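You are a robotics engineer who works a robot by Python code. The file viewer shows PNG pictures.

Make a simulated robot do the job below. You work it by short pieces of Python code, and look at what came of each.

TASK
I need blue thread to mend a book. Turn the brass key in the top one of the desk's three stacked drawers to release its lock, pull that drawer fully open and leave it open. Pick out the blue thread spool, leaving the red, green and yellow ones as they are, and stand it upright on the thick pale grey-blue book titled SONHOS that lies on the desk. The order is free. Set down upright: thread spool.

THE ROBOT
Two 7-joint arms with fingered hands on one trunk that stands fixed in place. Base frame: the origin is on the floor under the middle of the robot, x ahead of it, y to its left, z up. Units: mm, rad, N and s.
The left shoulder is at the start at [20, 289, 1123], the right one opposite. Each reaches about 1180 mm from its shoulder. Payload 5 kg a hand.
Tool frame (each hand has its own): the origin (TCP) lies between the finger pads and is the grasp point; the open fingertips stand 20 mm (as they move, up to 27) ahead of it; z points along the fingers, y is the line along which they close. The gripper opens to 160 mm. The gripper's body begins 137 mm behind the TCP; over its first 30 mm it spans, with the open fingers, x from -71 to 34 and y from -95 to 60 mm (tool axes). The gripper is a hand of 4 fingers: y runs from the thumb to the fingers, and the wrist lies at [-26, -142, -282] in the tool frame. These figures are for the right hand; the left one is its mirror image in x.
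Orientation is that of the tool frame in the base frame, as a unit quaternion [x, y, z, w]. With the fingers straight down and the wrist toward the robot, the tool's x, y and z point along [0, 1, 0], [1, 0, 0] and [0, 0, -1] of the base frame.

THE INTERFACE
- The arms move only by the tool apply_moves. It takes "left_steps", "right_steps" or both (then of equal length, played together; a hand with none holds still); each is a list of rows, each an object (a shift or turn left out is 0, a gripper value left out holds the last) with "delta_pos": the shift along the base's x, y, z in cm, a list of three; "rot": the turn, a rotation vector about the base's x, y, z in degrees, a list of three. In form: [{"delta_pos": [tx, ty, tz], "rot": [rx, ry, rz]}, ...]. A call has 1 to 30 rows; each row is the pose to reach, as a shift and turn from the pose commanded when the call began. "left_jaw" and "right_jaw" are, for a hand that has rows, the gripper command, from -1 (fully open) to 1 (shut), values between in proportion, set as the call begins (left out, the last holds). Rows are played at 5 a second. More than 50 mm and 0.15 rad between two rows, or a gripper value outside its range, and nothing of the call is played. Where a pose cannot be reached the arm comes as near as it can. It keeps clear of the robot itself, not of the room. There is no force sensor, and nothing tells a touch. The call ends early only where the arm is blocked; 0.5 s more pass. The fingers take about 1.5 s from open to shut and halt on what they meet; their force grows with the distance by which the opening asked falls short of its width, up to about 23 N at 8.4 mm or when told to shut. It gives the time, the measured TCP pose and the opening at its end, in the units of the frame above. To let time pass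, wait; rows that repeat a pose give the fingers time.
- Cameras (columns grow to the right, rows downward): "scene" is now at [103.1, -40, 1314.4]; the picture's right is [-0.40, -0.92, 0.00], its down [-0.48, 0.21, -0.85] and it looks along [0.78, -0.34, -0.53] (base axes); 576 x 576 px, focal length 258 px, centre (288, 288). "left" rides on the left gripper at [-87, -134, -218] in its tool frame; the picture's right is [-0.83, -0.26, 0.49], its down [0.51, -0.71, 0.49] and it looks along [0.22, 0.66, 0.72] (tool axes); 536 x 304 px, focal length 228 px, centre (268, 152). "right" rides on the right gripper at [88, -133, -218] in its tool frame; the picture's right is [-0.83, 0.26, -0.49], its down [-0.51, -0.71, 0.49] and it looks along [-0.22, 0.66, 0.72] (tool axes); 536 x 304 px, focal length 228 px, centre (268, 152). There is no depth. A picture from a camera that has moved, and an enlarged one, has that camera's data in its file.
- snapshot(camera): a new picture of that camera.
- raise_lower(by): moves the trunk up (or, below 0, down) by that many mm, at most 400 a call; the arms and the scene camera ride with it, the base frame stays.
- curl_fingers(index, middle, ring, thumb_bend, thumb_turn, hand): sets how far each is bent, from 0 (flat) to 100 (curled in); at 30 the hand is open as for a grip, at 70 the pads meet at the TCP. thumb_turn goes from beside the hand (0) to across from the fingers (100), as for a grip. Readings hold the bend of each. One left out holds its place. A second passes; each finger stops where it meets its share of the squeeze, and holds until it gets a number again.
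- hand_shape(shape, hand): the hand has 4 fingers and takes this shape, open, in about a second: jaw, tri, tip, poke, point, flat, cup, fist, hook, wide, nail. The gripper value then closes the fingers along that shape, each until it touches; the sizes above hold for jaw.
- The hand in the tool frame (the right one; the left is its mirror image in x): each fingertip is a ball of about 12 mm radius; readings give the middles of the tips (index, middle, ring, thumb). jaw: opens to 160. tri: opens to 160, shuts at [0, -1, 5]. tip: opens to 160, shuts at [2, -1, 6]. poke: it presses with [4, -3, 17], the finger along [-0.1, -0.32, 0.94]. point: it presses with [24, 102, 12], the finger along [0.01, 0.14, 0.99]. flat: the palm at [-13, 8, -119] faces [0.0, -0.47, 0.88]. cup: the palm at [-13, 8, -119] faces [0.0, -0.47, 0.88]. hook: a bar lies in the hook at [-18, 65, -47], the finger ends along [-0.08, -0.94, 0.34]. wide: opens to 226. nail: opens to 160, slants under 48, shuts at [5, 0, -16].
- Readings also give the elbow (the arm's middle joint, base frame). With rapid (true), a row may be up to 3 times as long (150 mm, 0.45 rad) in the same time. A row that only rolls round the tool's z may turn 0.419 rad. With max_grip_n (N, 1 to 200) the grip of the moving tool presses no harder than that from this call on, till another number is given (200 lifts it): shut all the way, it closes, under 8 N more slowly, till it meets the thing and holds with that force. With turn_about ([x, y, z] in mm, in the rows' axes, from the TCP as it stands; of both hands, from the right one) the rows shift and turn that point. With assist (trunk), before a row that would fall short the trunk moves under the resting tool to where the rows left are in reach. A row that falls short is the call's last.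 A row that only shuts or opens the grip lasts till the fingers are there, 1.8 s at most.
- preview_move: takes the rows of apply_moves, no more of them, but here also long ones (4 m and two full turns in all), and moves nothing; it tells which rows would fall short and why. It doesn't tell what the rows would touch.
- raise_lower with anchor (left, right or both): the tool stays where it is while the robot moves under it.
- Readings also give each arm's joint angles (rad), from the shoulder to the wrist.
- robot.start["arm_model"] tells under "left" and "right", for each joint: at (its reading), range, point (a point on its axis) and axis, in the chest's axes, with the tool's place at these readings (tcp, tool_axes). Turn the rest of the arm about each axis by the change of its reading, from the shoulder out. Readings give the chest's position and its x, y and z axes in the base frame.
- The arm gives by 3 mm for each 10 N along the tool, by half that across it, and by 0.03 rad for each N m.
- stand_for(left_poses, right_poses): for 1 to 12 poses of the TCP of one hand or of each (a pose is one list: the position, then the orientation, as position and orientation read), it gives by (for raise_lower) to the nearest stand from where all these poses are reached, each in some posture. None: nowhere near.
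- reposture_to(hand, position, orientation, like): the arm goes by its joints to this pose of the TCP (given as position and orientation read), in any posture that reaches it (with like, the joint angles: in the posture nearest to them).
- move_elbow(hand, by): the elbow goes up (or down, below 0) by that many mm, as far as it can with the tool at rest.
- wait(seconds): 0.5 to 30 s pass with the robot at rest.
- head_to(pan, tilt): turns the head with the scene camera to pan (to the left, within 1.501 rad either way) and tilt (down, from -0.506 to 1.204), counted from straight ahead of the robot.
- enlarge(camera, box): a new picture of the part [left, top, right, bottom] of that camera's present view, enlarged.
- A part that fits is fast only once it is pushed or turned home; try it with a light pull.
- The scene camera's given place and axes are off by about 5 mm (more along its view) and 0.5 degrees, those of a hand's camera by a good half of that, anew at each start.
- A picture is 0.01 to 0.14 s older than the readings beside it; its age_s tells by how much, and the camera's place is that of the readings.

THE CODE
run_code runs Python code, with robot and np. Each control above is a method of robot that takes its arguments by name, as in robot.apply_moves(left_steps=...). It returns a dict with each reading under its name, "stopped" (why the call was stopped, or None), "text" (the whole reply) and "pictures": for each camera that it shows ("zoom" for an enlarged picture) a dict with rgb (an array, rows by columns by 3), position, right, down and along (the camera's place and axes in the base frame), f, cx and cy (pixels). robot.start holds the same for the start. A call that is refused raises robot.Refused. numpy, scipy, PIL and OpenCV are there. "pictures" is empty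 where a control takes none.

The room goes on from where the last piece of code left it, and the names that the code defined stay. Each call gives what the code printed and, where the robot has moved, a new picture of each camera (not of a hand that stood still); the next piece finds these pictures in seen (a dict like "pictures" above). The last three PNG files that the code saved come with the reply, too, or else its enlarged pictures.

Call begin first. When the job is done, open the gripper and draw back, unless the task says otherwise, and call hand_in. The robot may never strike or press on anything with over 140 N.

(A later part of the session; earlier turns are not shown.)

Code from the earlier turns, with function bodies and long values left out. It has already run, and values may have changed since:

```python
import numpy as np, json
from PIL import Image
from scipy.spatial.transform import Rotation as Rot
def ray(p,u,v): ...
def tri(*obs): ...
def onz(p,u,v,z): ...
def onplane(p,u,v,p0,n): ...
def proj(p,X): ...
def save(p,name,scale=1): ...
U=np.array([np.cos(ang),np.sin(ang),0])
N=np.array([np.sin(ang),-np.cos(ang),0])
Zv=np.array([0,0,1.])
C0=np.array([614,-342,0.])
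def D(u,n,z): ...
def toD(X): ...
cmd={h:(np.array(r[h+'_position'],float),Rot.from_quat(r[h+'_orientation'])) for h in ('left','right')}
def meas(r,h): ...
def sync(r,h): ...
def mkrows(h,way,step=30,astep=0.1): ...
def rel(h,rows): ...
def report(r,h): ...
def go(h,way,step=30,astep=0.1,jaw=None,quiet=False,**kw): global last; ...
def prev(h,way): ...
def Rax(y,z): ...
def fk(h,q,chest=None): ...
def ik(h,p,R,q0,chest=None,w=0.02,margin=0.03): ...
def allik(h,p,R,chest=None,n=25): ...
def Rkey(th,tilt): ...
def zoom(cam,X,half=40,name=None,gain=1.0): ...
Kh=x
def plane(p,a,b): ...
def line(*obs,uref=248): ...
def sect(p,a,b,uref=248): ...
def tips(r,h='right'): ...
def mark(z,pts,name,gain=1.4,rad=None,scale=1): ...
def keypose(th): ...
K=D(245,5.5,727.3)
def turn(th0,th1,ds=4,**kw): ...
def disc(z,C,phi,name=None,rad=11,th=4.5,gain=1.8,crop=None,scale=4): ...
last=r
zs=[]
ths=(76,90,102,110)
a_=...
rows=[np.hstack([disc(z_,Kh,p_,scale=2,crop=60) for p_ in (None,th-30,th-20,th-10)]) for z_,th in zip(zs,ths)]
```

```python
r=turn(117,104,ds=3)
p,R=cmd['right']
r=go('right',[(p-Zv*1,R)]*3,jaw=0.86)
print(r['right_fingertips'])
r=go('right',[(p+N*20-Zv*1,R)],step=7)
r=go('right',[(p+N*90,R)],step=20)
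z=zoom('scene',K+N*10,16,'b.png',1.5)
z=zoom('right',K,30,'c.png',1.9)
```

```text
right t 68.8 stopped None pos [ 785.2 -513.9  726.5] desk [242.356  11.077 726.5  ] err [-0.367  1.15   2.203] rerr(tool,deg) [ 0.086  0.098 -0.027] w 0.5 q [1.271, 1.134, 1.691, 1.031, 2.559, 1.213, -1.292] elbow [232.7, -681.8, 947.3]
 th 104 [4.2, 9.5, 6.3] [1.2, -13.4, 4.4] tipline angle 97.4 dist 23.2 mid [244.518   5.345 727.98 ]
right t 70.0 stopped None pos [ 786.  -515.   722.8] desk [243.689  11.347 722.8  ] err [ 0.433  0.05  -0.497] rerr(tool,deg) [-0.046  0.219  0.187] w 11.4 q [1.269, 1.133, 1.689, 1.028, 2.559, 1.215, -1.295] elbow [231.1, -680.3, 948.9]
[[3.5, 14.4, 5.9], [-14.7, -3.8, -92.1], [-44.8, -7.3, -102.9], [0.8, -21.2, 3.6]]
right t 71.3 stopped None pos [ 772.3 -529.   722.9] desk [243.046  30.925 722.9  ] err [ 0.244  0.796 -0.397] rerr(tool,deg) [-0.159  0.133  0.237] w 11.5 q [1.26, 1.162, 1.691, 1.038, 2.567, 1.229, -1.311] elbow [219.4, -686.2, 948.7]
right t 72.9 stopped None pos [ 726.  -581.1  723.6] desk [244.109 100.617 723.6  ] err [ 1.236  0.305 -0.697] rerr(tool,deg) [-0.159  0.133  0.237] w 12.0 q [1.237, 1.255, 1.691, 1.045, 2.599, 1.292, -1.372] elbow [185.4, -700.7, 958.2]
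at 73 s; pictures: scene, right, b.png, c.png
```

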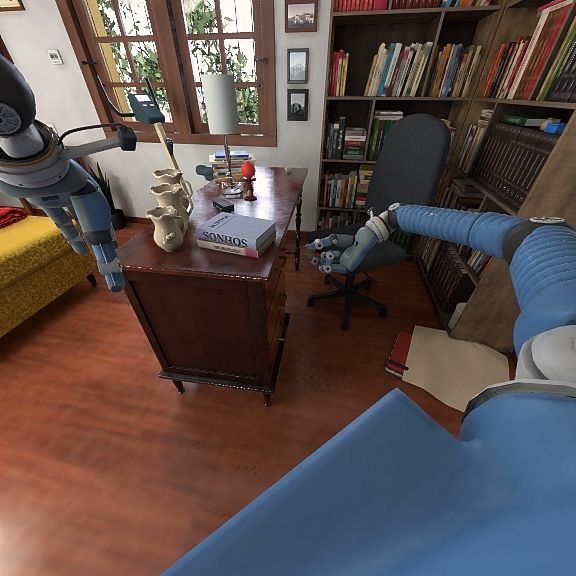

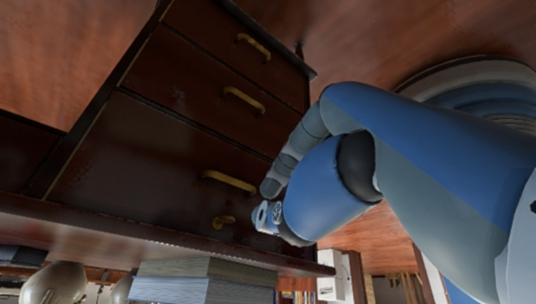

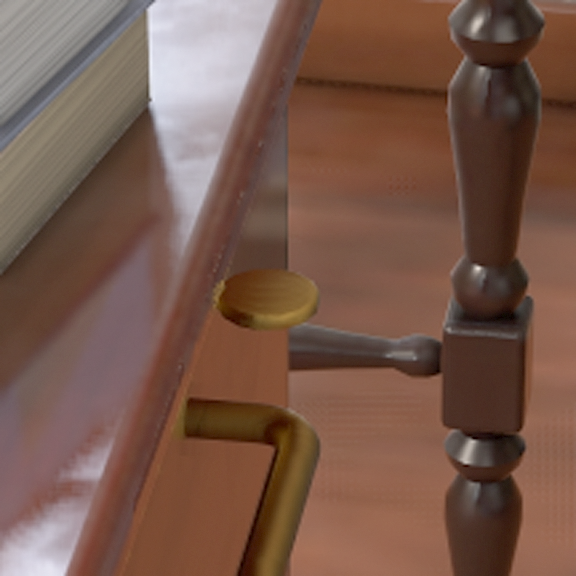

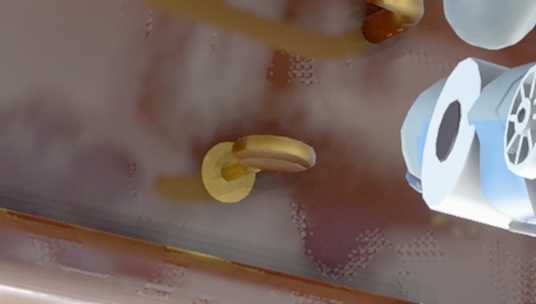

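```python
Image.fromarray(np.hstack([disc(z,D(246,5,727),p_,scale=3,crop=55) for p_ in (80,90,100)])).save('a.png')
def Rh(yaw,pitch):
    # yaw>0: wrist toward the robot (-U); pitch>0: fingers point downward
    R=Rax(-Zv,-N)
    return Rot.from_rotvec(-Zv*np.radians(yaw))*Rot.from_rotvec(-U*np.radians(pitch))*R
print(toD(C0+Rh(20,0).as_matrix()[:,2]),toD(C0+Rh(0,10).as_matrix()[:,2]))
q0=np.array(last['right_joint angles'])
for yaw,pitch in ((0,0),(15,0),(30,0),(15,-10)):
    q=q0.copy()
    for n in (0,100,200,300,400,480):
        q,e,a=ik('right',D(247,n,667),Rh(yaw,pitch),q)
        print(yaw,pitch,n,q,round(e,1),round(a,3),fk('right',q)[2][3].round(),fk('right',q)[2][5].round())
```

```text
[ 0.342 -0.94   0.   ] [-0.    -0.985 -0.174]
0 0 0 [ 1.18   1.222  1.647  1.307  2.46   0.726 -1.305] 0.0 0.0 [ 193. -699.  940.] [ 586. -699.  810.]
0 0 100 [ 1.117  1.365  1.665  1.326  2.578  0.804 -1.46 ] 0.0 0.0 [ 135. -722.  956.] [ 519. -773.  810.]
0 0 200 [ 1.065  1.479  1.655  1.285  2.706  0.911 -1.626] 0.0 0.0 [  88. -733.  974.] [ 451. -846.  810.]
0 0 300 [ 1.024  1.555  1.621  1.182  2.822  1.053 -1.785] 0.0 0.0 [  57. -738.  988.] [ 384. -920.  810.]
0 0 400 [ 2.237  1.615  0.396  1.008  2.832  1.238 -1.884] 0.6 0.002 [  36. -738.  979.] [ 315. -993.  810.]
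0 0 480 [ 2.772  1.712  0.038  0.769  2.646  1.462 -1.902] 0.1 0.0 [  31. -734.  938.] [  262. -1053.   810.]
15 0 0 [ 1.291  1.3    1.468  1.566  2.16   0.367 -0.809] 0.0 0.0 [ 166. -713.  962.] [ 544. -638.  810.]
15 0 100 [ 1.209  1.461  1.518  1.592  2.417  0.432 -1.118] 0.0 0.0 [  98. -732.  977.] [ 477. -712.  810.]
15 0 200 [ 1.196  1.594  1.477  1.564  2.665  0.535 -1.409] 0.0 0.0 [  42. -739.  996.] [ 409. -786.  810.]
15 0 300 [ 1.215  1.693  1.404  1.48   2.827  0.683 -1.621] 0.0 0.0 [  -1. -739. 1010.] [ 342. -859.  810.]
15 0 400 [ 1.469  1.768  1.16   1.337  2.832  0.875 -1.712] 0.0 0.0 [ -37. -736. 1000.] [ 274. -933.  810.]
15 0 480 [ 1.606  1.798  1.036  1.17   2.832  1.046 -1.782] 0.0 0.0 [ -50. -734.  988.] [ 220. -992.  810.]
30 0 0 [0.721 1.27  2.148 1.752 1.059 0.463 0.294] 0.1 0.001 [ 140. -709.  900.] [ 519. -569.  810.]
30 0 100 [0.654 1.479 2.093 1.797 1.333 0.283 0.078] 0.0 0.0 [  78. -734.  962.] [ 452. -642.  810.]
30 0 200 [ 0.866  1.648  1.763  1.788  2.185  0.181 -0.76 ] 0.1 0.001 [  24. -740. 1013.] [ 384. -716.  810.]
30 0 300 [ 1.248  1.776  1.36   1.724  2.661  0.319 -1.309] 0.0 0.0 [ -36. -736. 1019.] [ 317. -790.  810.]
30 0 400 [ 1.381  1.877  1.227  1.606  2.789  0.508 -1.513] 0.0 0.0 [ -83. -727. 1016.] [ 249. -863.  810.]
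30 0 480 [ 1.452  1.928  1.162  1.471  2.832  0.674 -1.614] 0.0 0.0 [-107. -721. 1010.] [ 195. -922.  810.]
15 -10 0 [ 0.989  1.293  1.729  1.53   2.704  0.289 -1.416] 0.0 0.0 [ 154. -712.  927.] [ 527. -649.  758.]
15 -10 100 [ 0.554  1.424  2.145  1.546  2.832  0.412 -1.594] 0.0 0.0 [  86. -729.  938.] [ 459. -723.  759.]
15 -10 200 [ 0.154  1.492  2.536  1.439  2.832  0.623 -1.617] 19.2 0.071 [  57. -735.  958.] [ 422. -805.  775.]
15 -10 300 [ 0.174  1.467  2.536  1.137  2.832  0.988 -1.705] 40.6 0.156 [  60. -734.  948.] [ 390. -916.  777.]
15 -10 400 [ 0.232  1.371  2.536  0.726  2.832  1.372 -1.852] 45.8 0.176 [  73. -725.  909.] [  318. -1022.   756.]
15 -10 480 [ 0.28   1.3    2.536  0.406  2.832  1.606 -1.956] 38.6 0.138 [  86. -716.  882.] [  239. -1075.   741.]
at 73 s; pictures: a.png
```

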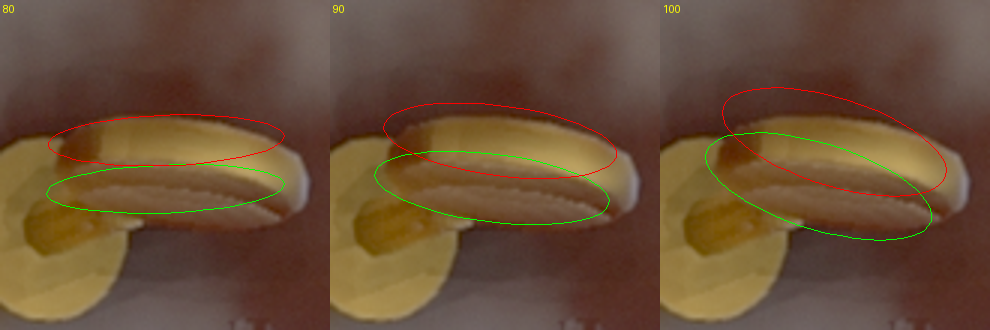

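```python
RH=Rh(8,0)
r=go('right',[(D(247,110,667),RH)])
r=robot.hand_shape(shape='tri',hand='right');print(r['right_fingertips'],r['right_bend'])
r=go('right',[(D(247,110,667),RH)]*2,jaw=0.6,max_grip_n=200)
r=go('right',[(D(247,60,667),RH)],step=15)
print(r['right_fingertips'],r['right_bend'],r['right_width'])
prev('right',[(D(247,n,667),RH) for n in (0,50,100,150,200,250,300,350,400,450,500)])
T=tips(r);print([toD(t) for t in T])
H=D(247,7,667)
zh1=zoom('scene',H+N*25,28);mark(zh1,[T[0],T[1],T[3],H,D(205,7,667),D(291,7,667),D(205,-24,667),D(291,-24,667)],'a.png',rad=[12,12,12,5,5,5,5,5])
zh2=zoom('right',H+N*20,50);mark(zh2,[T[0],T[1],T[3],H,D(205,7,667),D(291,7,667),D(205,-24,667),D(291,-24,667)],'b.png',rad=[12,12,12,5,5,5,5,5],gain=1.8,scale=1.5)
```

```text
right t 74.3 stopped None pos [ 722.3 -588.7  668.1] desk [246.515 108.72  668.1  ] err [0.507 1.271 1.1  ] rerr(tool,deg) [0.073 0.057 0.035] w 12.0 q [1.124, 1.454, 1.63, 1.503, 2.536, 0.6, -1.321] elbow [98.6, -728.0, 974.2]
[[15.6, 90.2, 6.7], [-15.5, 87.8, 7.3], [-44.8, -10.4, -87.4], [0.5, -92.1, 3.5]] [31.0, 32.0, 95.0, 31.0, 97.0]
right t 78.0 stopped None pos [ 722.2 -589.   666.4] desk [246.644 109.009 666.4  ] err [ 0.407  0.971 -0.6  ] rerr(tool,deg) [-0.069  0.092  0.147] w 33.7 q [1.126, 1.454, 1.628, 1.499, 2.532, 0.606, -1.318] elbow [98.6, -728.0, 974.2]
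right t 79.5 stopped None pos [ 756.2 -552.8  666.9] desk [247.255  59.349 666.9  ] err [ 0.628  0.307 -0.1  ] rerr(tool,deg) [-0.108 -0.016  0.039] w 33.4 q [1.173, 1.381, 1.604, 1.497, 2.442, 0.562, -1.208] elbow [129.4, -721.1, 961.3]
[[16.3, 27.6, 6.1], [-16.1, 27.7, 6.1], [-44.8, -10.4, -87.4], [-0.4, -28.7, 4.0]] [62.0, 62.0, 95.0, 62.0, 100.0] 33.4
every row is in reach
right fingertips at the last pose, as now bent (base frame): [[473.0, -886.0, 639.0], [453.0, -861.0, 639.0], [363.0, -898.0, 678.0], [462.0, -875.0, 696.0]]
[array([264.219,  55.621, 639.278]), array([232.133,  51.121, 639.199]), array([190.759, 139.661, 677.495]), array([247.441,  55.282, 695.593])]
at 79 s; pictures: scene, right, a.png, b.png
```

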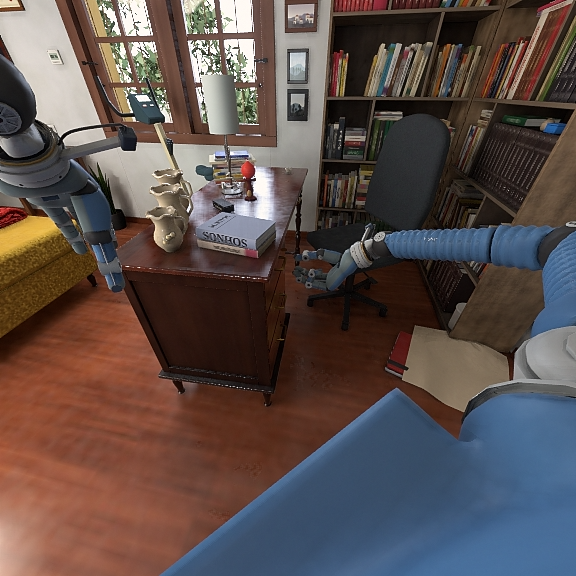

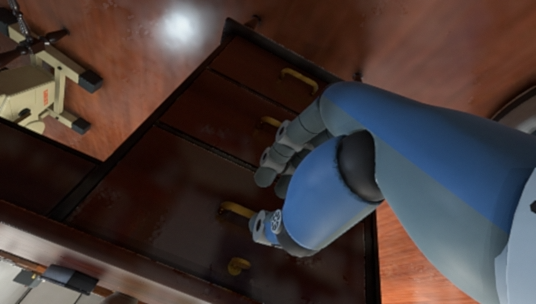

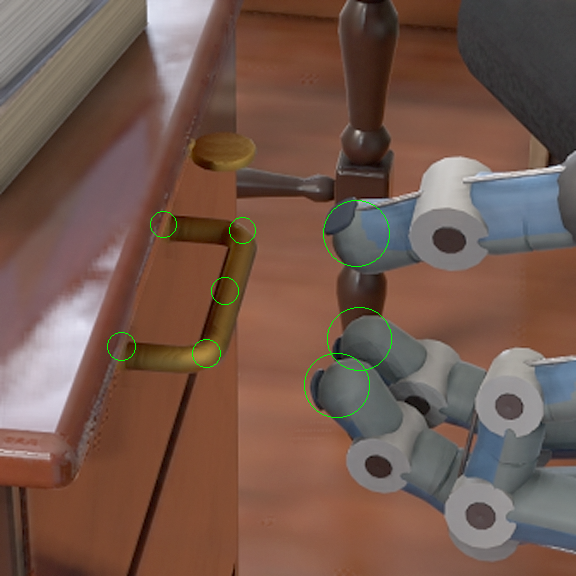

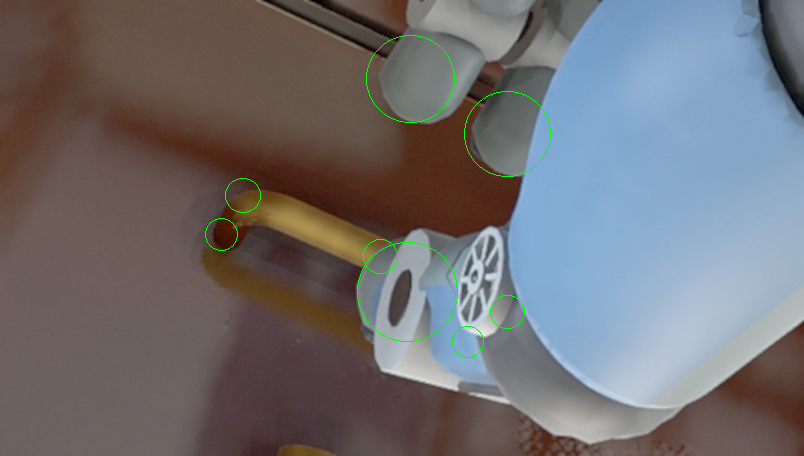

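```python
RH=Rh(4,0)
r=go('right',[(D(245,30,666.5),RH)],step=15)
r=go('right',[(D(245,0.5,666.5),RH)],step=8)
z=zoom('scene',H+N*15,24,'a.png',1.5)
r=go('right',[cmd['right']]*4,jaw=1,max_grip_n=20)
r=robot.wait(seconds=0.6);last=r
print(r['right_fingertips'],r['right_bend'],r['right_width']);T=tips(r);print([toD(t) for t in T])
z=zoom('scene',H+N*15,24,'b.png',1.5)
prev('right',[(D(245,n,666.5),RH) for n in (50,100,150,200,250,300,350,400,450,500)])
```

```text
right t 80.8 stopped None pos [ 775.4 -528.1  667.4] desk [244.724  28.167 667.4  ] err [1.035 1.538 0.9  ] rerr(tool,deg) [-0.064 -0.188  0.149] w 33.4 q [1.105, 1.309, 1.709, 1.422, 2.416, 0.644, -1.236] elbow [156.6, -712.2, 947.5]
right t 82.1 stopped None pos [ 795.6 -508.8  666.5] desk [246.578   0.291 666.5  ] err [ 1.305 -0.912  0.   ] rerr(tool,deg) [-0.064 -0.039  0.149] w 33.4 q [1.134, 1.264, 1.691, 1.408, 2.377, 0.627, -1.185] elbow [174.9, -706.1, 944.1]
right t 84.8 stopped None pos [ 794.6 -507.7  666.9] desk [245.098   0.155 666.9  ] err [0.305 0.188 0.4  ] rerr(tool,deg) [-0.064 -0.188  0.149] w 1.3 q [1.136, 1.262, 1.691, 1.407, 2.375, 0.63, -1.183] elbow [176.1, -704.0, 946.6]
[[15.2, 7.4, 4.6], [-16.1, 4.1, 3.2], [-44.5, -7.1, -103.3], [1.7, -11.8, 2.3]] [71.0, 72.0, 100.0, 68.0, 100.0] 1.8
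[array([260.759,  -3.337, 659.455]), array([229.444,  -4.024, 662.838]), array([194.056, 100.341, 674.231]), array([247.187,  -1.958, 678.693])]
every row is in reach
right fingertips at the last pose, as now bent (base frame): [[471.0, -883.0, 659.0], [449.0, -862.0, 663.0], [351.0, -914.0, 674.0], [460.0, -875.0, 679.0]]
at 85 s; pictures: scene, right, a.png, b.png
```

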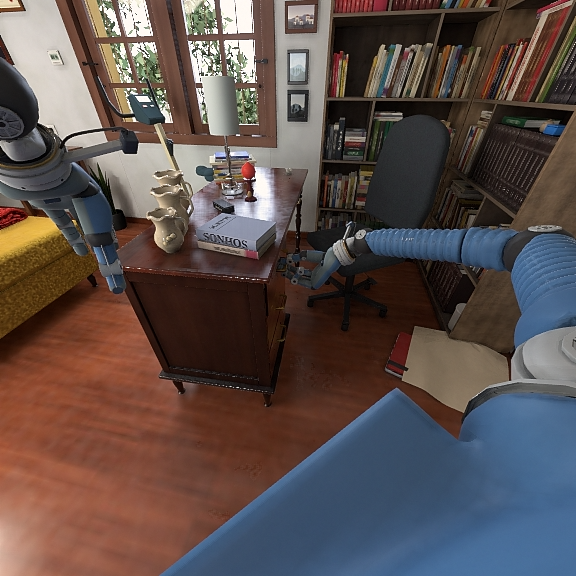

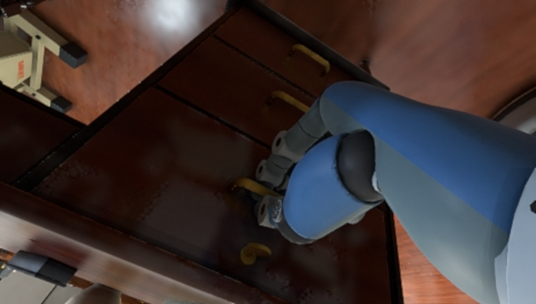

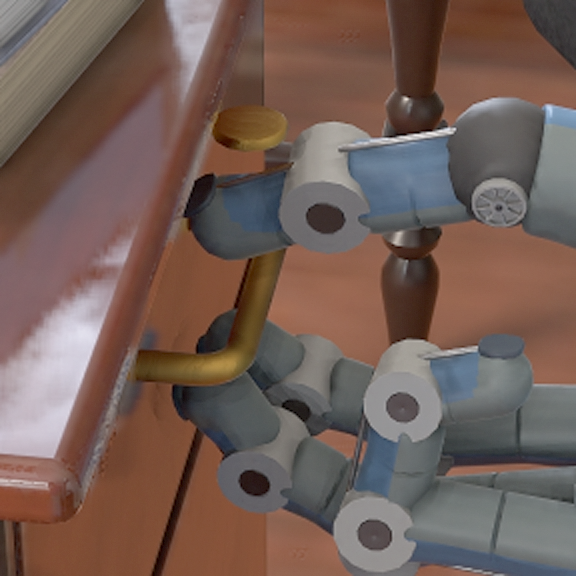

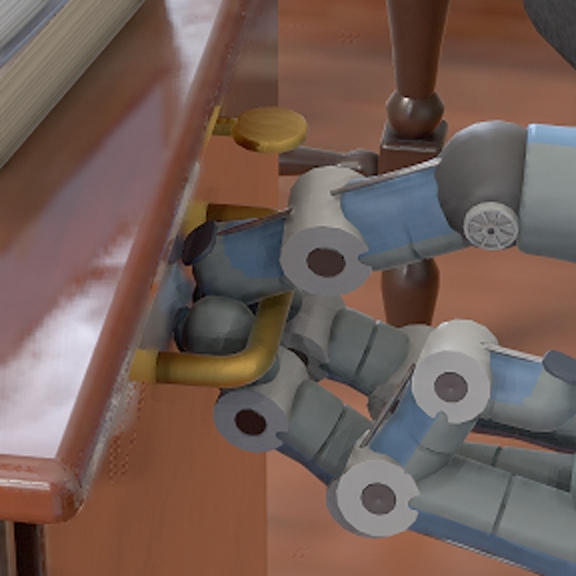

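```python
def smooth(p0,p1,R,vmax=8):
    L=np.linalg.norm(p1-p0);n=max(2,int(np.ceil(L/vmax*1.5)))
    s=np.linspace(0,1,n+1)[1:];s=3*s**2-2*s**3
    return [(p0+(p1-p0)*x,R) for x in s]
def pull(n1,u=245,vmax=8):
    r=go('right',smooth(cmd['right'][0],D(u,n1,666.5),RH,vmax),quiet=True)
    p,R=meas(r,'right');T=tips(r)
    print('n',n1,'err(u,n,z)',toD(p)-toD(cmd['right'][0]),'rerr',np.degrees((RH.inv()*R).as_rotvec()).round(2),'tips',[r['right_fingertips'][i] for i in (0,1,3)],'q5',r['right_joint angles'][4])
    return r
r=pull(30,vmax=5)
r=pull(120)
z=zoom('scene',D(247,60,700),55,'a.png',1.3)
```

```text
n 30 err(u,n,z) [ 1.573 -0.407  1.   ] rerr [-0.17 -0.29  0.19] tips [[15.2, 7.4, 4.6], [-16.1, 4.1, 3.2], [-0.1, -12.0, 3.7]] q5 2.419
n 120 err(u,n,z) [-0.292 -2.299 -0.1  ] rerr [-0.05 -0.37  0.33] tips [[15.6, 7.3, 6.4], [-16.2, 3.4, 5.7], [-0.1, -12.0, 3.7]] q5 2.571
at 91 s; pictures: scene, right, a.png
```

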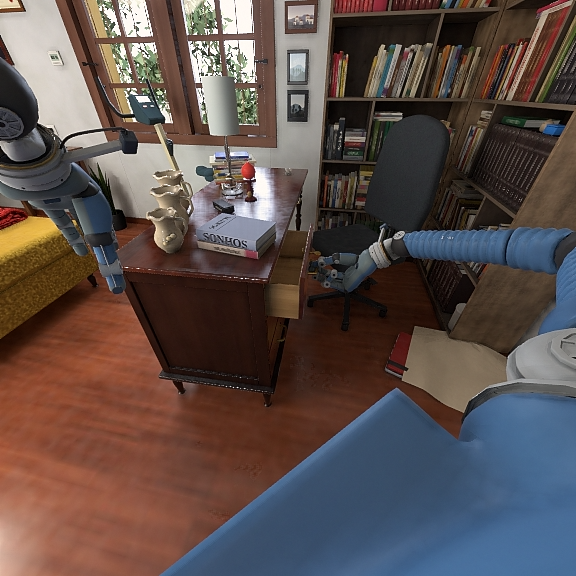

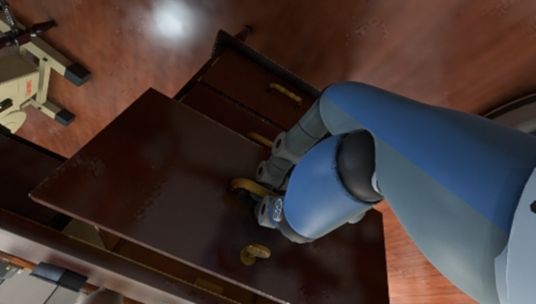

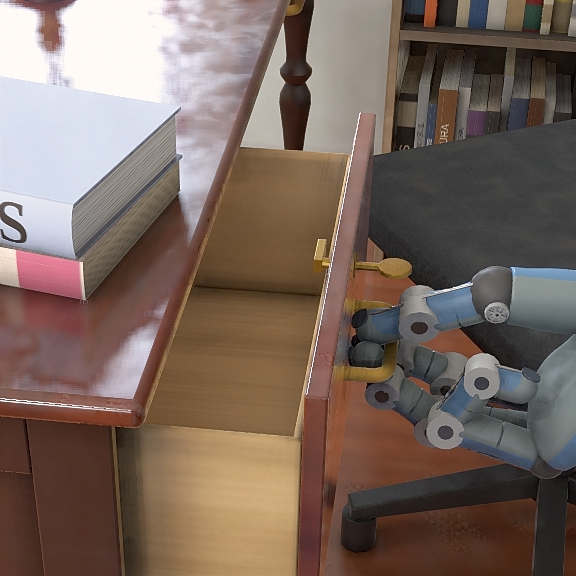

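```python
def lag(r):
    p,R=meas(r,'right');T=tips(r)
    return toD(cmd['right'][0])[1]-toD(p)[1], (r['right_fingertips'][0][2]+r['right_fingertips'][1][2])/2
n=120
while n<260:
    n+=20 if n<180 else 12
    r=pull(n,vmax=6)
    l=lag(r)
    if l[0]>4.5 or l[1]>9 or r['stopped']: print('resistance',l);break
z=zoom('scene',D(247,130,700),65,'a.png',1.3)
```

```text
n 140 err(u,n,z) [ 0.822 -0.805  0.4  ] rerr [-0.02 -0.29  0.26] tips [[15.6, 7.3, 6.4], [-16.2, 3.4, 5.7], [-0.3, -11.8, 4.5]] q5 2.606
n 160 err(u,n,z) [ 0.511 -2.346 -0.3  ] rerr [-0.04 -0.19  0.51] tips [[16.1, 8.3, 6.5], [-16.2, 3.4, 5.7], [-0.3, -12.1, 2.8]] q5 2.637
n 180 err(u,n,z) [-0.924 -0.821  0.   ] rerr [-0.08 -0.26  0.59] tips [[16.1, 8.3, 6.5], [-16.2, 3.4, 5.7], [-0.3, -12.1, 2.8]] q5 2.674
n 192 err(u,n,z) [ 0.708 -1.567  0.   ] rerr [-0.09 -0.44  0.4 ] tips [[14.5, 8.8, 6.0], [-16.2, 3.4, 5.7], [-0.3, -12.1, 2.8]] q5 2.693
n 204 err(u,n,z) [-0.124 -1.005  0.5  ] rerr [-0.02 -0.29  0.26] tips [[14.5, 8.8, 6.0], [-16.2, 3.4, 5.7], [-0.3, -12.9, 3.5]] q5 2.714
n 216 err(u,n,z) [ 0.372 -1.658  0.   ] rerr [-0.05 -0.37  0.33] tips [[14.5, 8.8, 6.0], [-16.2, 3.4, 5.7], [-0.3, -12.9, 3.5]] q5 2.73
n 228 err(u,n,z) [ 0.167 -0.857 -1.   ] rerr [-0.09 -0.29  0.4 ] tips [[16.6, 7.3, 5.9], [-16.9, 2.7, 4.9], [-0.3, -12.9, 3.5]] q5 2.751
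n 240 err(u,n,z) [ 0.097 -1.535  0.8  ] rerr [-0.09 -0.44  0.4 ] tips [[14.7, 6.7, 6.7], [-16.9, 2.7, 4.9], [-0.3, -12.9, 3.5]] q5 2.766
n 252 err(u,n,z) [ 0.255 -0.93  -0.3  ] rerr [-0.05 -0.22  0.33] tips [[16.6, 7.1, 6.0], [-16.9, 2.7, 4.9], [-0.3, -12.9, 3.5]] q5 2.786
n 264 err(u,n,z) [-0.313  0.069 -0.3  ] rerr [-0.09 -0.44  0.4 ] tips [[16.6, 7.1, 6.0], [-16.9, 2.7, 4.9], [-0.3, -12.9, 3.5]] q5 2.801
at 104 s; pictures: scene, right, a.png
```

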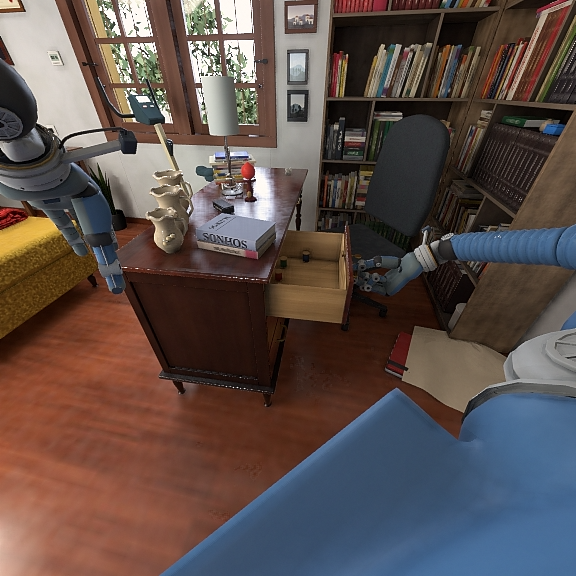

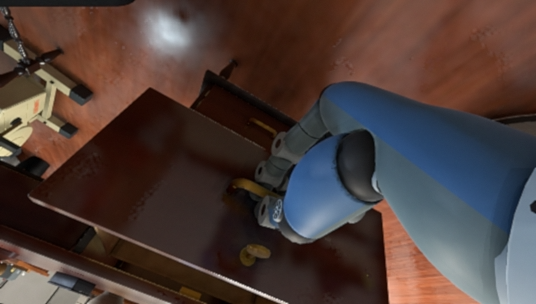

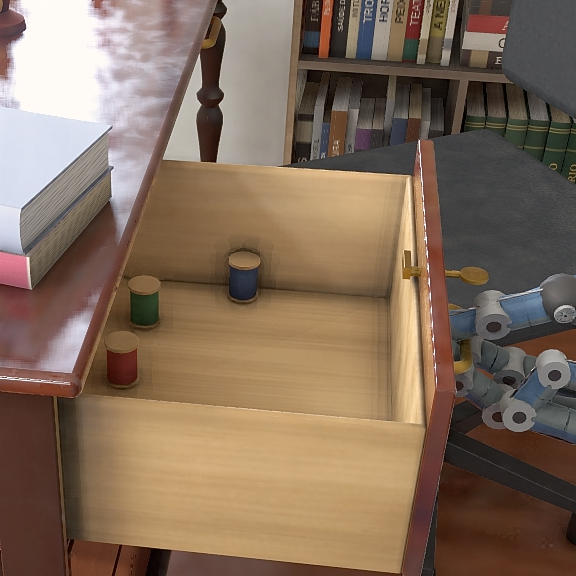

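```python
while n<420:
    n+=10
    r=pull(n,vmax=5)
    l=lag(r)
    if l[0]>4 or l[1]>8.5 or r['stopped']: print('resistance',l);break
z=zoom('scene',D(247,170,700),75,'a.png',1.3)
print(r['right_elbow'],r['right_joint angles'])
```

```text
n 274 err(u,n,z) [-0.063 -1.073  0.1  ] rerr [-0.1  -0.48  0.22] tips [[16.6, 7.1, 6.0], [-16.9, 2.7, 4.9], [-0.3, -12.9, 3.5]] q5 2.815
n 284 err(u,n,z) [-0.07  -2.792 -0.5  ] rerr [-0.04 -0.55  0.51] tips [[16.6, 7.1, 6.0], [-16.9, 2.7, 4.9], [-0.3, -12.9, 3.5]] q5 2.826
n 294 err(u,n,z) [-0.152 -1.188  0.8  ] rerr [-0.05 -0.37  0.33] tips [[16.6, 7.1, 6.0], [-16.9, 2.7, 4.9], [-0.3, -12.9, 3.5]] q5 2.84
n 304 err(u,n,z) [ 0.355 -0.125  0.6  ] rerr [-0.07 -0.48  0.58] tips [[16.6, 7.1, 6.0], [-16.9, 2.7, 4.9], [-0.3, -12.9, 3.5]] q5 2.85
n 314 err(u,n,z) [-0.659 -3.091  0.2  ] rerr [-0.02 -0.44  0.26] tips [[16.6, 7.1, 6.0], [-16.9, 2.7, 4.9], [-0.3, -12.9, 3.5]] q5 2.862
n 324 err(u,n,z) [ -0.598 -11.249   1.4  ] rerr [ 0.29 -0.62  0.56] tips [[15.4, 7.8, 5.9], [-16.3, 4.2, 5.6], [-1.0, -12.1, 3.7]] q5 2.869
resistance (np.float64(11.248502367386834), 5.75)
[35.4, -733.8, 1006.6] [1.038, 1.614, 1.574, 1.262, 2.869, 0.983, -1.785]
at 111 s; pictures: scene, right, a.png
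```

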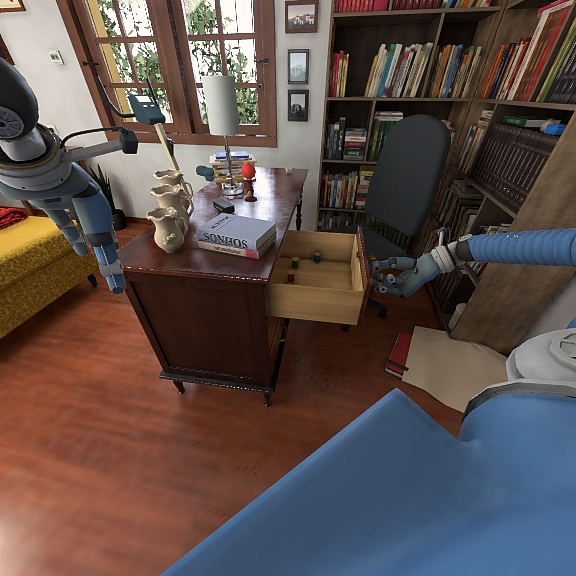

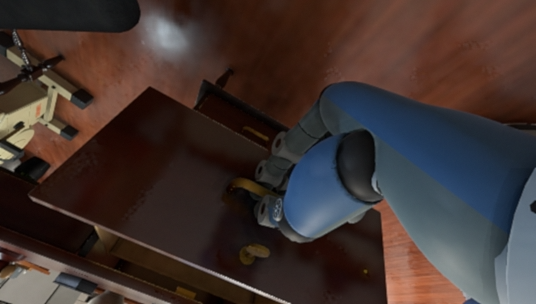

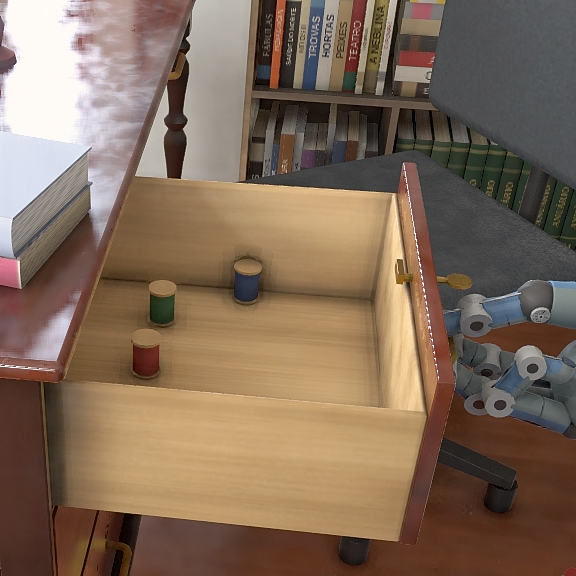

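```python
print(r['text'])
r=pull(312,vmax=5)
r=robot.move_elbow(hand='right',by=-60);last=r
print(r['text'])
```

```text
time_s: 110.8
left_position: [679.9, -5.2, 911.1]
left_orientation: [0.707, 0.707, 0.0, -0.002]
left_width: 159.7
left_shape: jaw
left_bend: [30.0, 30.0, 30.0, 30.0, 97.0]
left_fingertips: [[-11.7, 90.8, 5.5], [18.9, 91.4, 5.6], [47.7, 92.6, 0.6], [0.0, -93.0, 2.1]]
left_joint angles: [2.464, 0.188, 0.887, 1.756, 1.733, 0.909, -1.716]
left_elbow: [314.8, 348.7, 1345.5]
right_position: [582.9, -737.7, 667.9]
right_orientation: [-0.648, 0.278, -0.273, 0.654]
right_width: 0.3
right_shape: tri
right_bend: [70.0, 71.0, 100.0, 69.0, 100.0]
right_fingertips: [[15.4, 7.8, 5.9], [-16.3, 4.2, 5.6], [-44.5, -7.1, -103.3], [-1.0, -12.1, 3.7]]
right_joint angles: [1.038, 1.614, 1.574, 1.262, 2.869, 0.983, -1.785]
right_elbow: [35.4, -733.8, 1006.6]
right joints allow a turn about the tool's z of: [0.873, -1.396]
trunk travel left (down, up): [-15.0, 675.0]
chest position: [6.0, -4.1, 1012.8]
chest axes: [[1.0, 0.0009, -0.0069], [-0.0009, 1.0, 0.0042], [0.0069, -0.0042, 1.0]]
head pan, tilt: [-0.599, 0.648]
n 312 err(u,n,z) [-0.874 -1.03   0.3  ] rerr [-0.24 -0.11  0.16] tips [[15.0, 8.3, 6.2], [-15.7, 3.1, 5.3], [0.7, -11.4, 3.3]] q5 2.854
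time_s: 116.4
left_position: [679.2, -5.3, 911.1]
left_orientation: [0.708, 0.706, 0.0, -0.002]
left_width: 159.7
left_shape: jaw
left_bend: [30.0, 30.0, 30.0, 30.0, 97.0]
left_fingertips: [[-11.7, 90.8, 5.5], [18.9, 91.4, 5.6], [47.7, 92.6, 0.6], [0.0, -93.0, 2.1]]
left_joint angles: [2.461, 0.188, 0.883, 1.758, 1.726, 0.906, -1.71]
left_elbow: [315.7, 347.0, 1346.2]
right_position: [584.1, -735.9, 666.4]
right_orientation: [0.651, -0.279, 0.276, -0.65]
right_width: 0.3
right_shape: tri
right_bend: [71.0, 72.0, 100.0, 69.0, 100.0]
right_fingertips: [[14.8, 6.8, 6.2], [-15.9, 3.0, 4.0], [-44.5, -7.1, -103.3], [0.9, -13.8, 3.2]]
right_joint angles: [2.512, 1.749, 0.361, 1.269, 2.501, 1.049, -1.573]
right_elbow: [7.8, -732.2, 943.4]
trunk travel left (down, up): [-15.0, 675.0]
chest position: [6.1, -5.0, 1014.4]
chest axes: [[1.0, -0.0002, -0.0053], [0.0002, 1.0, 0.0044], [0.0053, -0.0044, 1.0]]
head pan, tilt: [-0.599, 0.648]
at 116 s; pictures: scene, right
```

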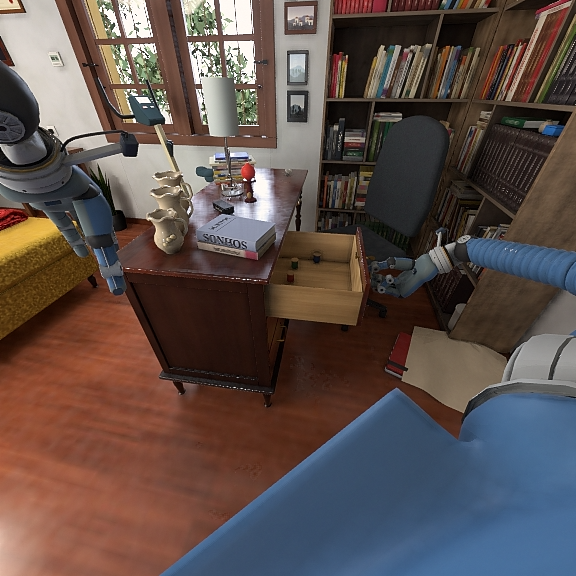

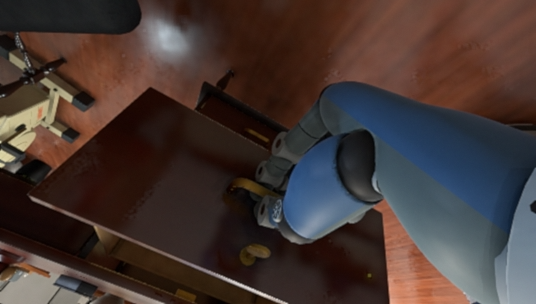

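```python
zA=zoom('scene',D(247,310,700),22,'a.png',1.3)
for n in (316,320,324):
    r=pull(n,vmax=3)
    l=lag(r)
    if l[0]>7: break
zB=zoom('scene',D(247,310,700),22,'b.png',1.3)
print(r['right_elbow'],r['right_joint angles'])
```

```text
n 316 err(u,n,z) [-0.512 -5.227 -0.1  ] rerr [-0.17 -0.29  0.19] tips [[14.8, 6.8, 6.2], [-16.3, 3.5, 4.7], [-0.3, -13.8, 2.8]] q5 2.501
n 320 err(u,n,z) [-0.598 -8.876  0.2  ] rerr [-0.1  -0.48  0.22] tips [[14.4, 8.0, 6.3], [-16.3, 3.5, 4.7], [0.2, -12.6, 3.5]] q5 2.498
[4.9, -733.6, 943.3] [2.513, 1.754, 0.365, 1.265, 2.498, 1.054, -1.574]
at 118 s; pictures: scene, right, a.png, b.png
```

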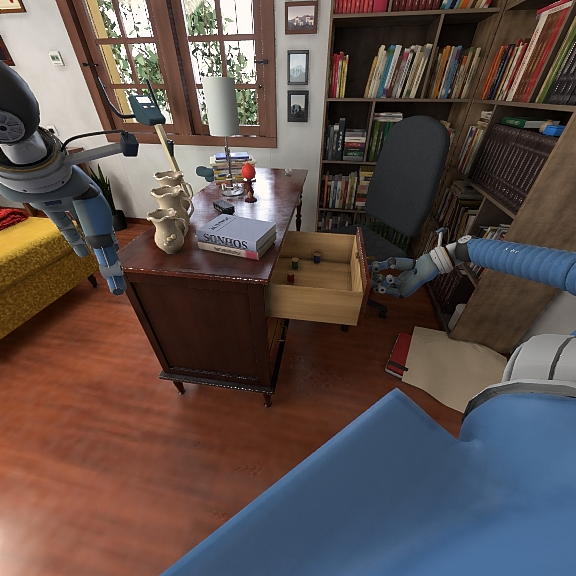

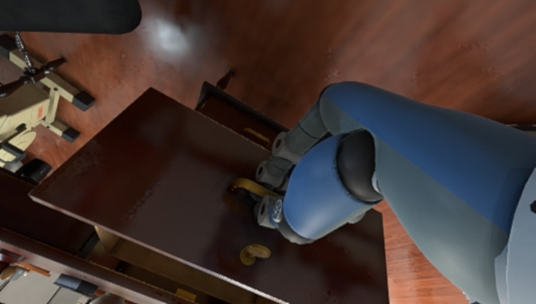

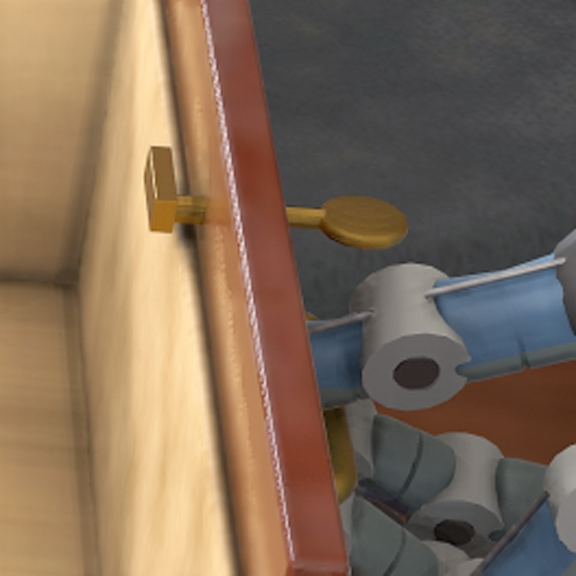

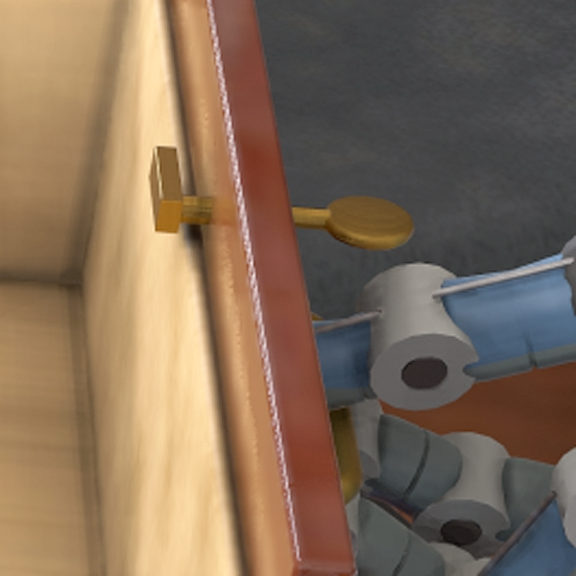

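```python
r=pull(315,vmax=3)
r=go('right',[cmd['right']]*3,jaw=0.58)
print(r['right_fingertips'])
r=go('right',smooth(cmd['right'][0],D(245,375,666.5),RH,12))
zC=zoom('scene',D(247,310,700),22,'b.png',1.3)
for z_,uv in ((zA,(364,221)),(zB,(370,221))): print(toD(onz(z_,*uv,727)))
print(proj(zC,onz(zB,370,221,727)))
```

```text
n 315 err(u,n,z) [-0.733 -4.024  0.1  ] rerr [ 0.01 -0.37  0.18] tips [[14.4, 8.0, 6.3], [-16.3, 3.5, 4.7], [0.2, -12.6, 3.5]] q5 2.498
right t 121.7 stopped None pos [ 581.7 -739.9  666.1] desk [245.003 315.184 666.1  ] err [-0.122 -0.138 -0.4  ] rerr(tool,deg) [-0.106  0.067  0.042] w 32.3 q [2.496, 1.763, 0.393, 1.272, 2.482, 1.054, -1.564] elbow [3.8, -732.0, 940.7]
[[15.6, 28.5, 5.6], [-14.5, 28.7, 6.1], [-44.7, -10.7, -86.6], [-0.5, -30.8, 4.8]]
right t 123.8 stopped None pos [ 541.1 -783.5  667.3] desk [244.526 374.758 667.3  ] err [-0.187  0.499  0.8  ] rerr(tool,deg) [-0.138 -0.007  0.117] w 32.3 q [2.454, 1.812, 0.497, 1.175, 2.443, 1.182, -1.614] elbow [-11.6, -727.8, 925.2]
[242.791 323.326 727.   ]
[243.122 323.38  727.   ]
[364.411 219.566]
at 124 s; pictures: scene, right, b.png
```

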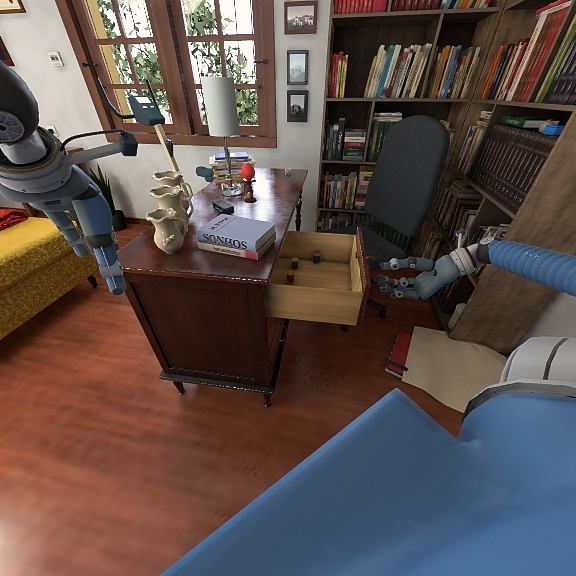

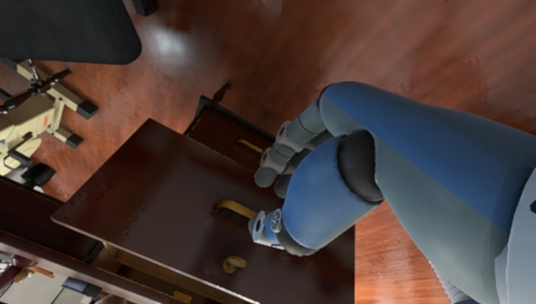

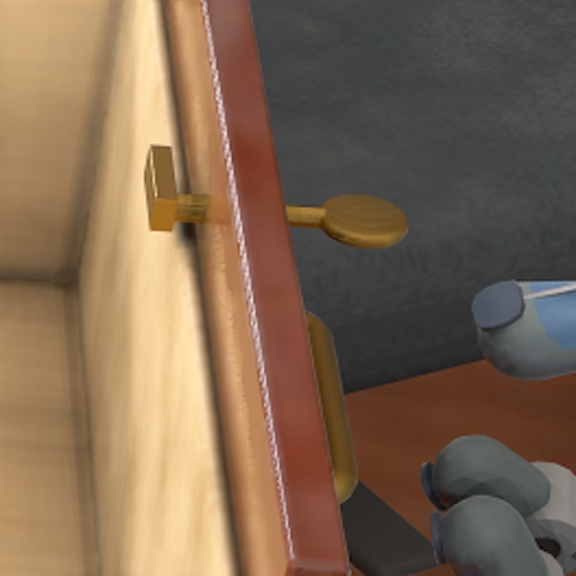

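```python
RD=Rax(U,-Zv)   # fingers down, wrist toward the robot
P1=D(245,390,900);P2=D(200,250,930)
prev('right',[(P1,RH),(P2,RD)])
q,e,a=ik('right',P2,RD,np.array(last['right_joint angles']));print(q,e,a,fk('right',q)[2][3])
for q in sorted(allik('right',D(400,140,625),RD,None,12),key=lambda q:q[2]):
    pts=fk('right',q)[2];print(q,'elbow',pts[3].round(),'wrist',pts[5].round())
```

```text
every row is in reach
right fingertips at the last pose, as now bent (base frame): [[624.0, -669.0, 924.0], [604.0, -691.0, 924.0], [554.0, -687.0, 1017.0], [570.0, -640.0, 925.0]]
[ 2.878  1.295  0.513  1.856  1.306  1.449 -1.993] 0.015756930243684394 8.120307316213431e-05 [  84.34  -718.216 1140.082]
[ 1.077  0.036 -2.175  1.128 -0.732  1.196  2.972] elbow [ 421. -336.  822.] wrist [ 692. -639.  907.]
[ 1.991  0.732  0.318  1.128 -1.502 -0.552  1.235] elbow [ 343. -583. 1124.] wrist [ 691. -639.  907.]
[ 1.923  0.835  0.556  1.129  1.459  0.675 -1.91 ] elbow [ 324. -612. 1096.] wrist [ 692. -639.  907.]
[ 1.639  0.986  1.168  1.129  1.148  0.914 -2.002] elbow [ 293. -647. 1020.] wrist [ 692. -639.  907.]
at 124 s; pictures: scene
```

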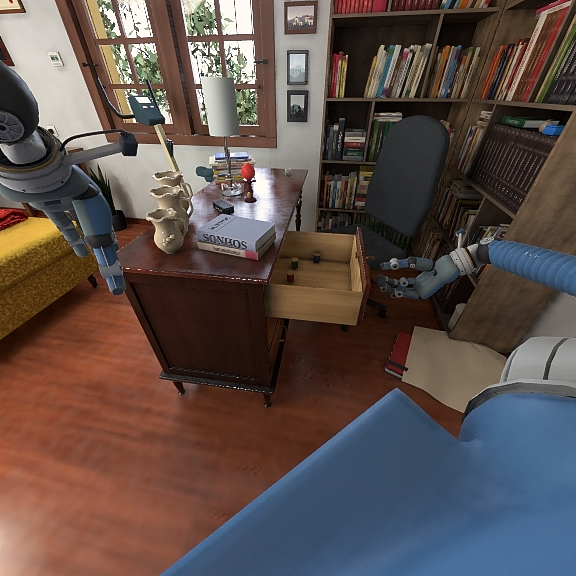

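```python
r=go('right',[(P1,RH)],step=35)
r=robot.hand_shape(shape='tip',hand='right')
r=go('right',[(D(260,270,880),RD)],step=35,jaw=0.3)
print(r['right_fingertips'],r['right_width'])
B=D(400,140,620)
zs1=zoom('scene',B,22,'a.png',1.2)
zr1=zoom('right',B,40,'b.png',1.3)
pr1=robot.snapshot(camera='right')['pictures']['right']
```

```text
right t 126.3 stopped None pos [ 529.2 -795.8  899.2] desk [244.062 391.867 899.2  ] err [-1.953 -0.742 -0.8  ] rerr(tool,deg) [-0.17   0.067  0.191] w 31.8 q [2.379, 1.822, 1.126, 1.278, 2.164, 1.524, -1.194] elbow [-25.2, -729.0, 943.5]
right t 132.3 stopped None pos [ 623.5 -714.4  879.9] desk [258.594 268.144 879.9  ] err [ 0.217  2.318 -0.1  ] rerr(tool,deg) [ 0.138 -0.315  0.215] w 55.5 q [2.321, 1.417, 1.082, 1.747, 1.159, 1.47, -2.117] elbow [101.2, -727.1, 1069.3]
[[0.4, 39.6, 6.5], [-15.7, -5.0, -73.6], [-44.7, -10.7, -86.6], [-0.1, -40.2, 5.1]] 55.5
at 132 s; pictures: scene, right, a.png, b.png
```

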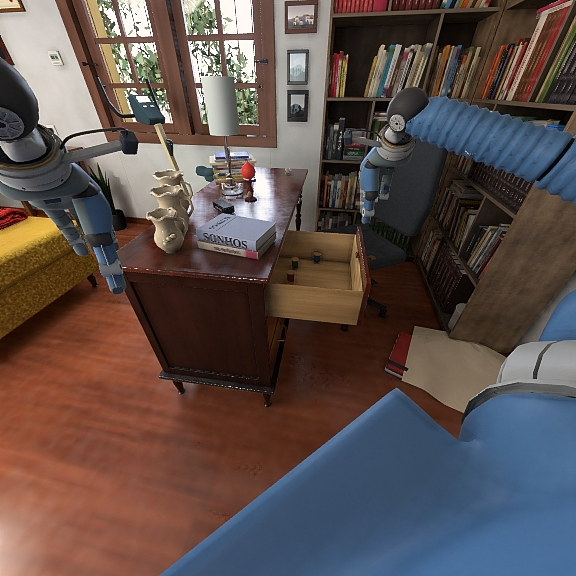

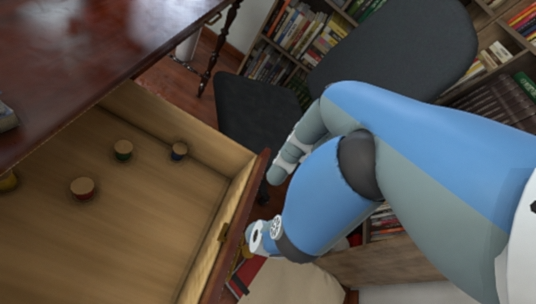

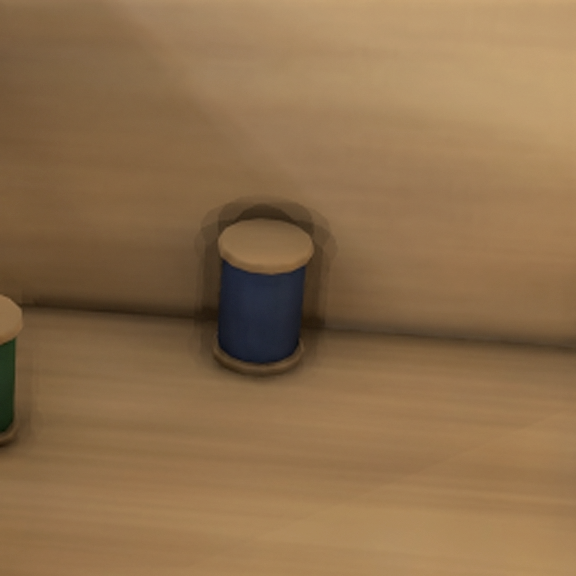

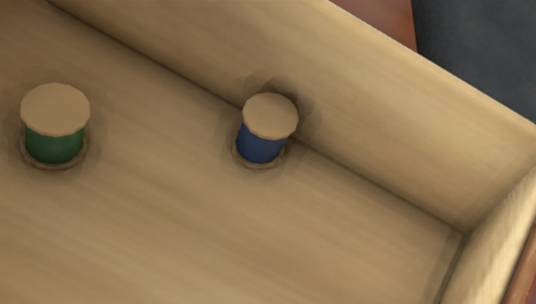

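```python
x,e=tri((zs1,266,242),(zr1,270,114));print('top',x,toD(x),e);BT=x
x,e=tri((zs1,259,352),(zr1,259,146));print('bottom',x,toD(x),e)
r=go('right',[(D(400,240,810),RD)],step=25)
zr2=zoom('right',BT-Zv*15,45,'a.png',1.3)
pr2=robot.snapshot(camera='right')['pictures']['right']
r=go('right',[(D(500,180,820),RD)],step=25)
zr3=zoom('right',BT-Zv*15,45,'b.png',1.3)
pr3=robot.snapshot(camera='right')['pictures']['right']
save(pr2,'c.png',2)
```

```text
top [ 839.475 -721.256  624.52 ] [422.459 127.288 624.52 ] [0.6, 0.6]
bottom [ 841.397 -723.965  579.299] [425.707 127.987 579.299] [0.5, 0.5]
right t 134.3 stopped None pos [ 747.4 -787.9  811.4] desk [399.598 238.628 811.4  ] err [0.631 1.283 1.4  ] rerr(tool,deg) [ 0.197 -0.164 -0.041] w 55.5 q [2.098, 1.166, 1.004, 1.262, 1.293, 1.117, -2.248] elbow [203.2, -688.4, 1096.4]
right t 136.0 stopped None pos [ 861.2 -810.3  820. ] desk [498.634 178.261 820.   ] err [0.168 2.205 0.   ] rerr(tool,deg) [ 0.046 -0.105 -0.041] w 55.5 q [1.861, 0.81, 1.087, 0.595, 1.571, 1.019, -2.569] elbow [341.9, -592.5, 1090.0]
at 136 s; pictures: scene, right, a.png, b.png, c.png
```

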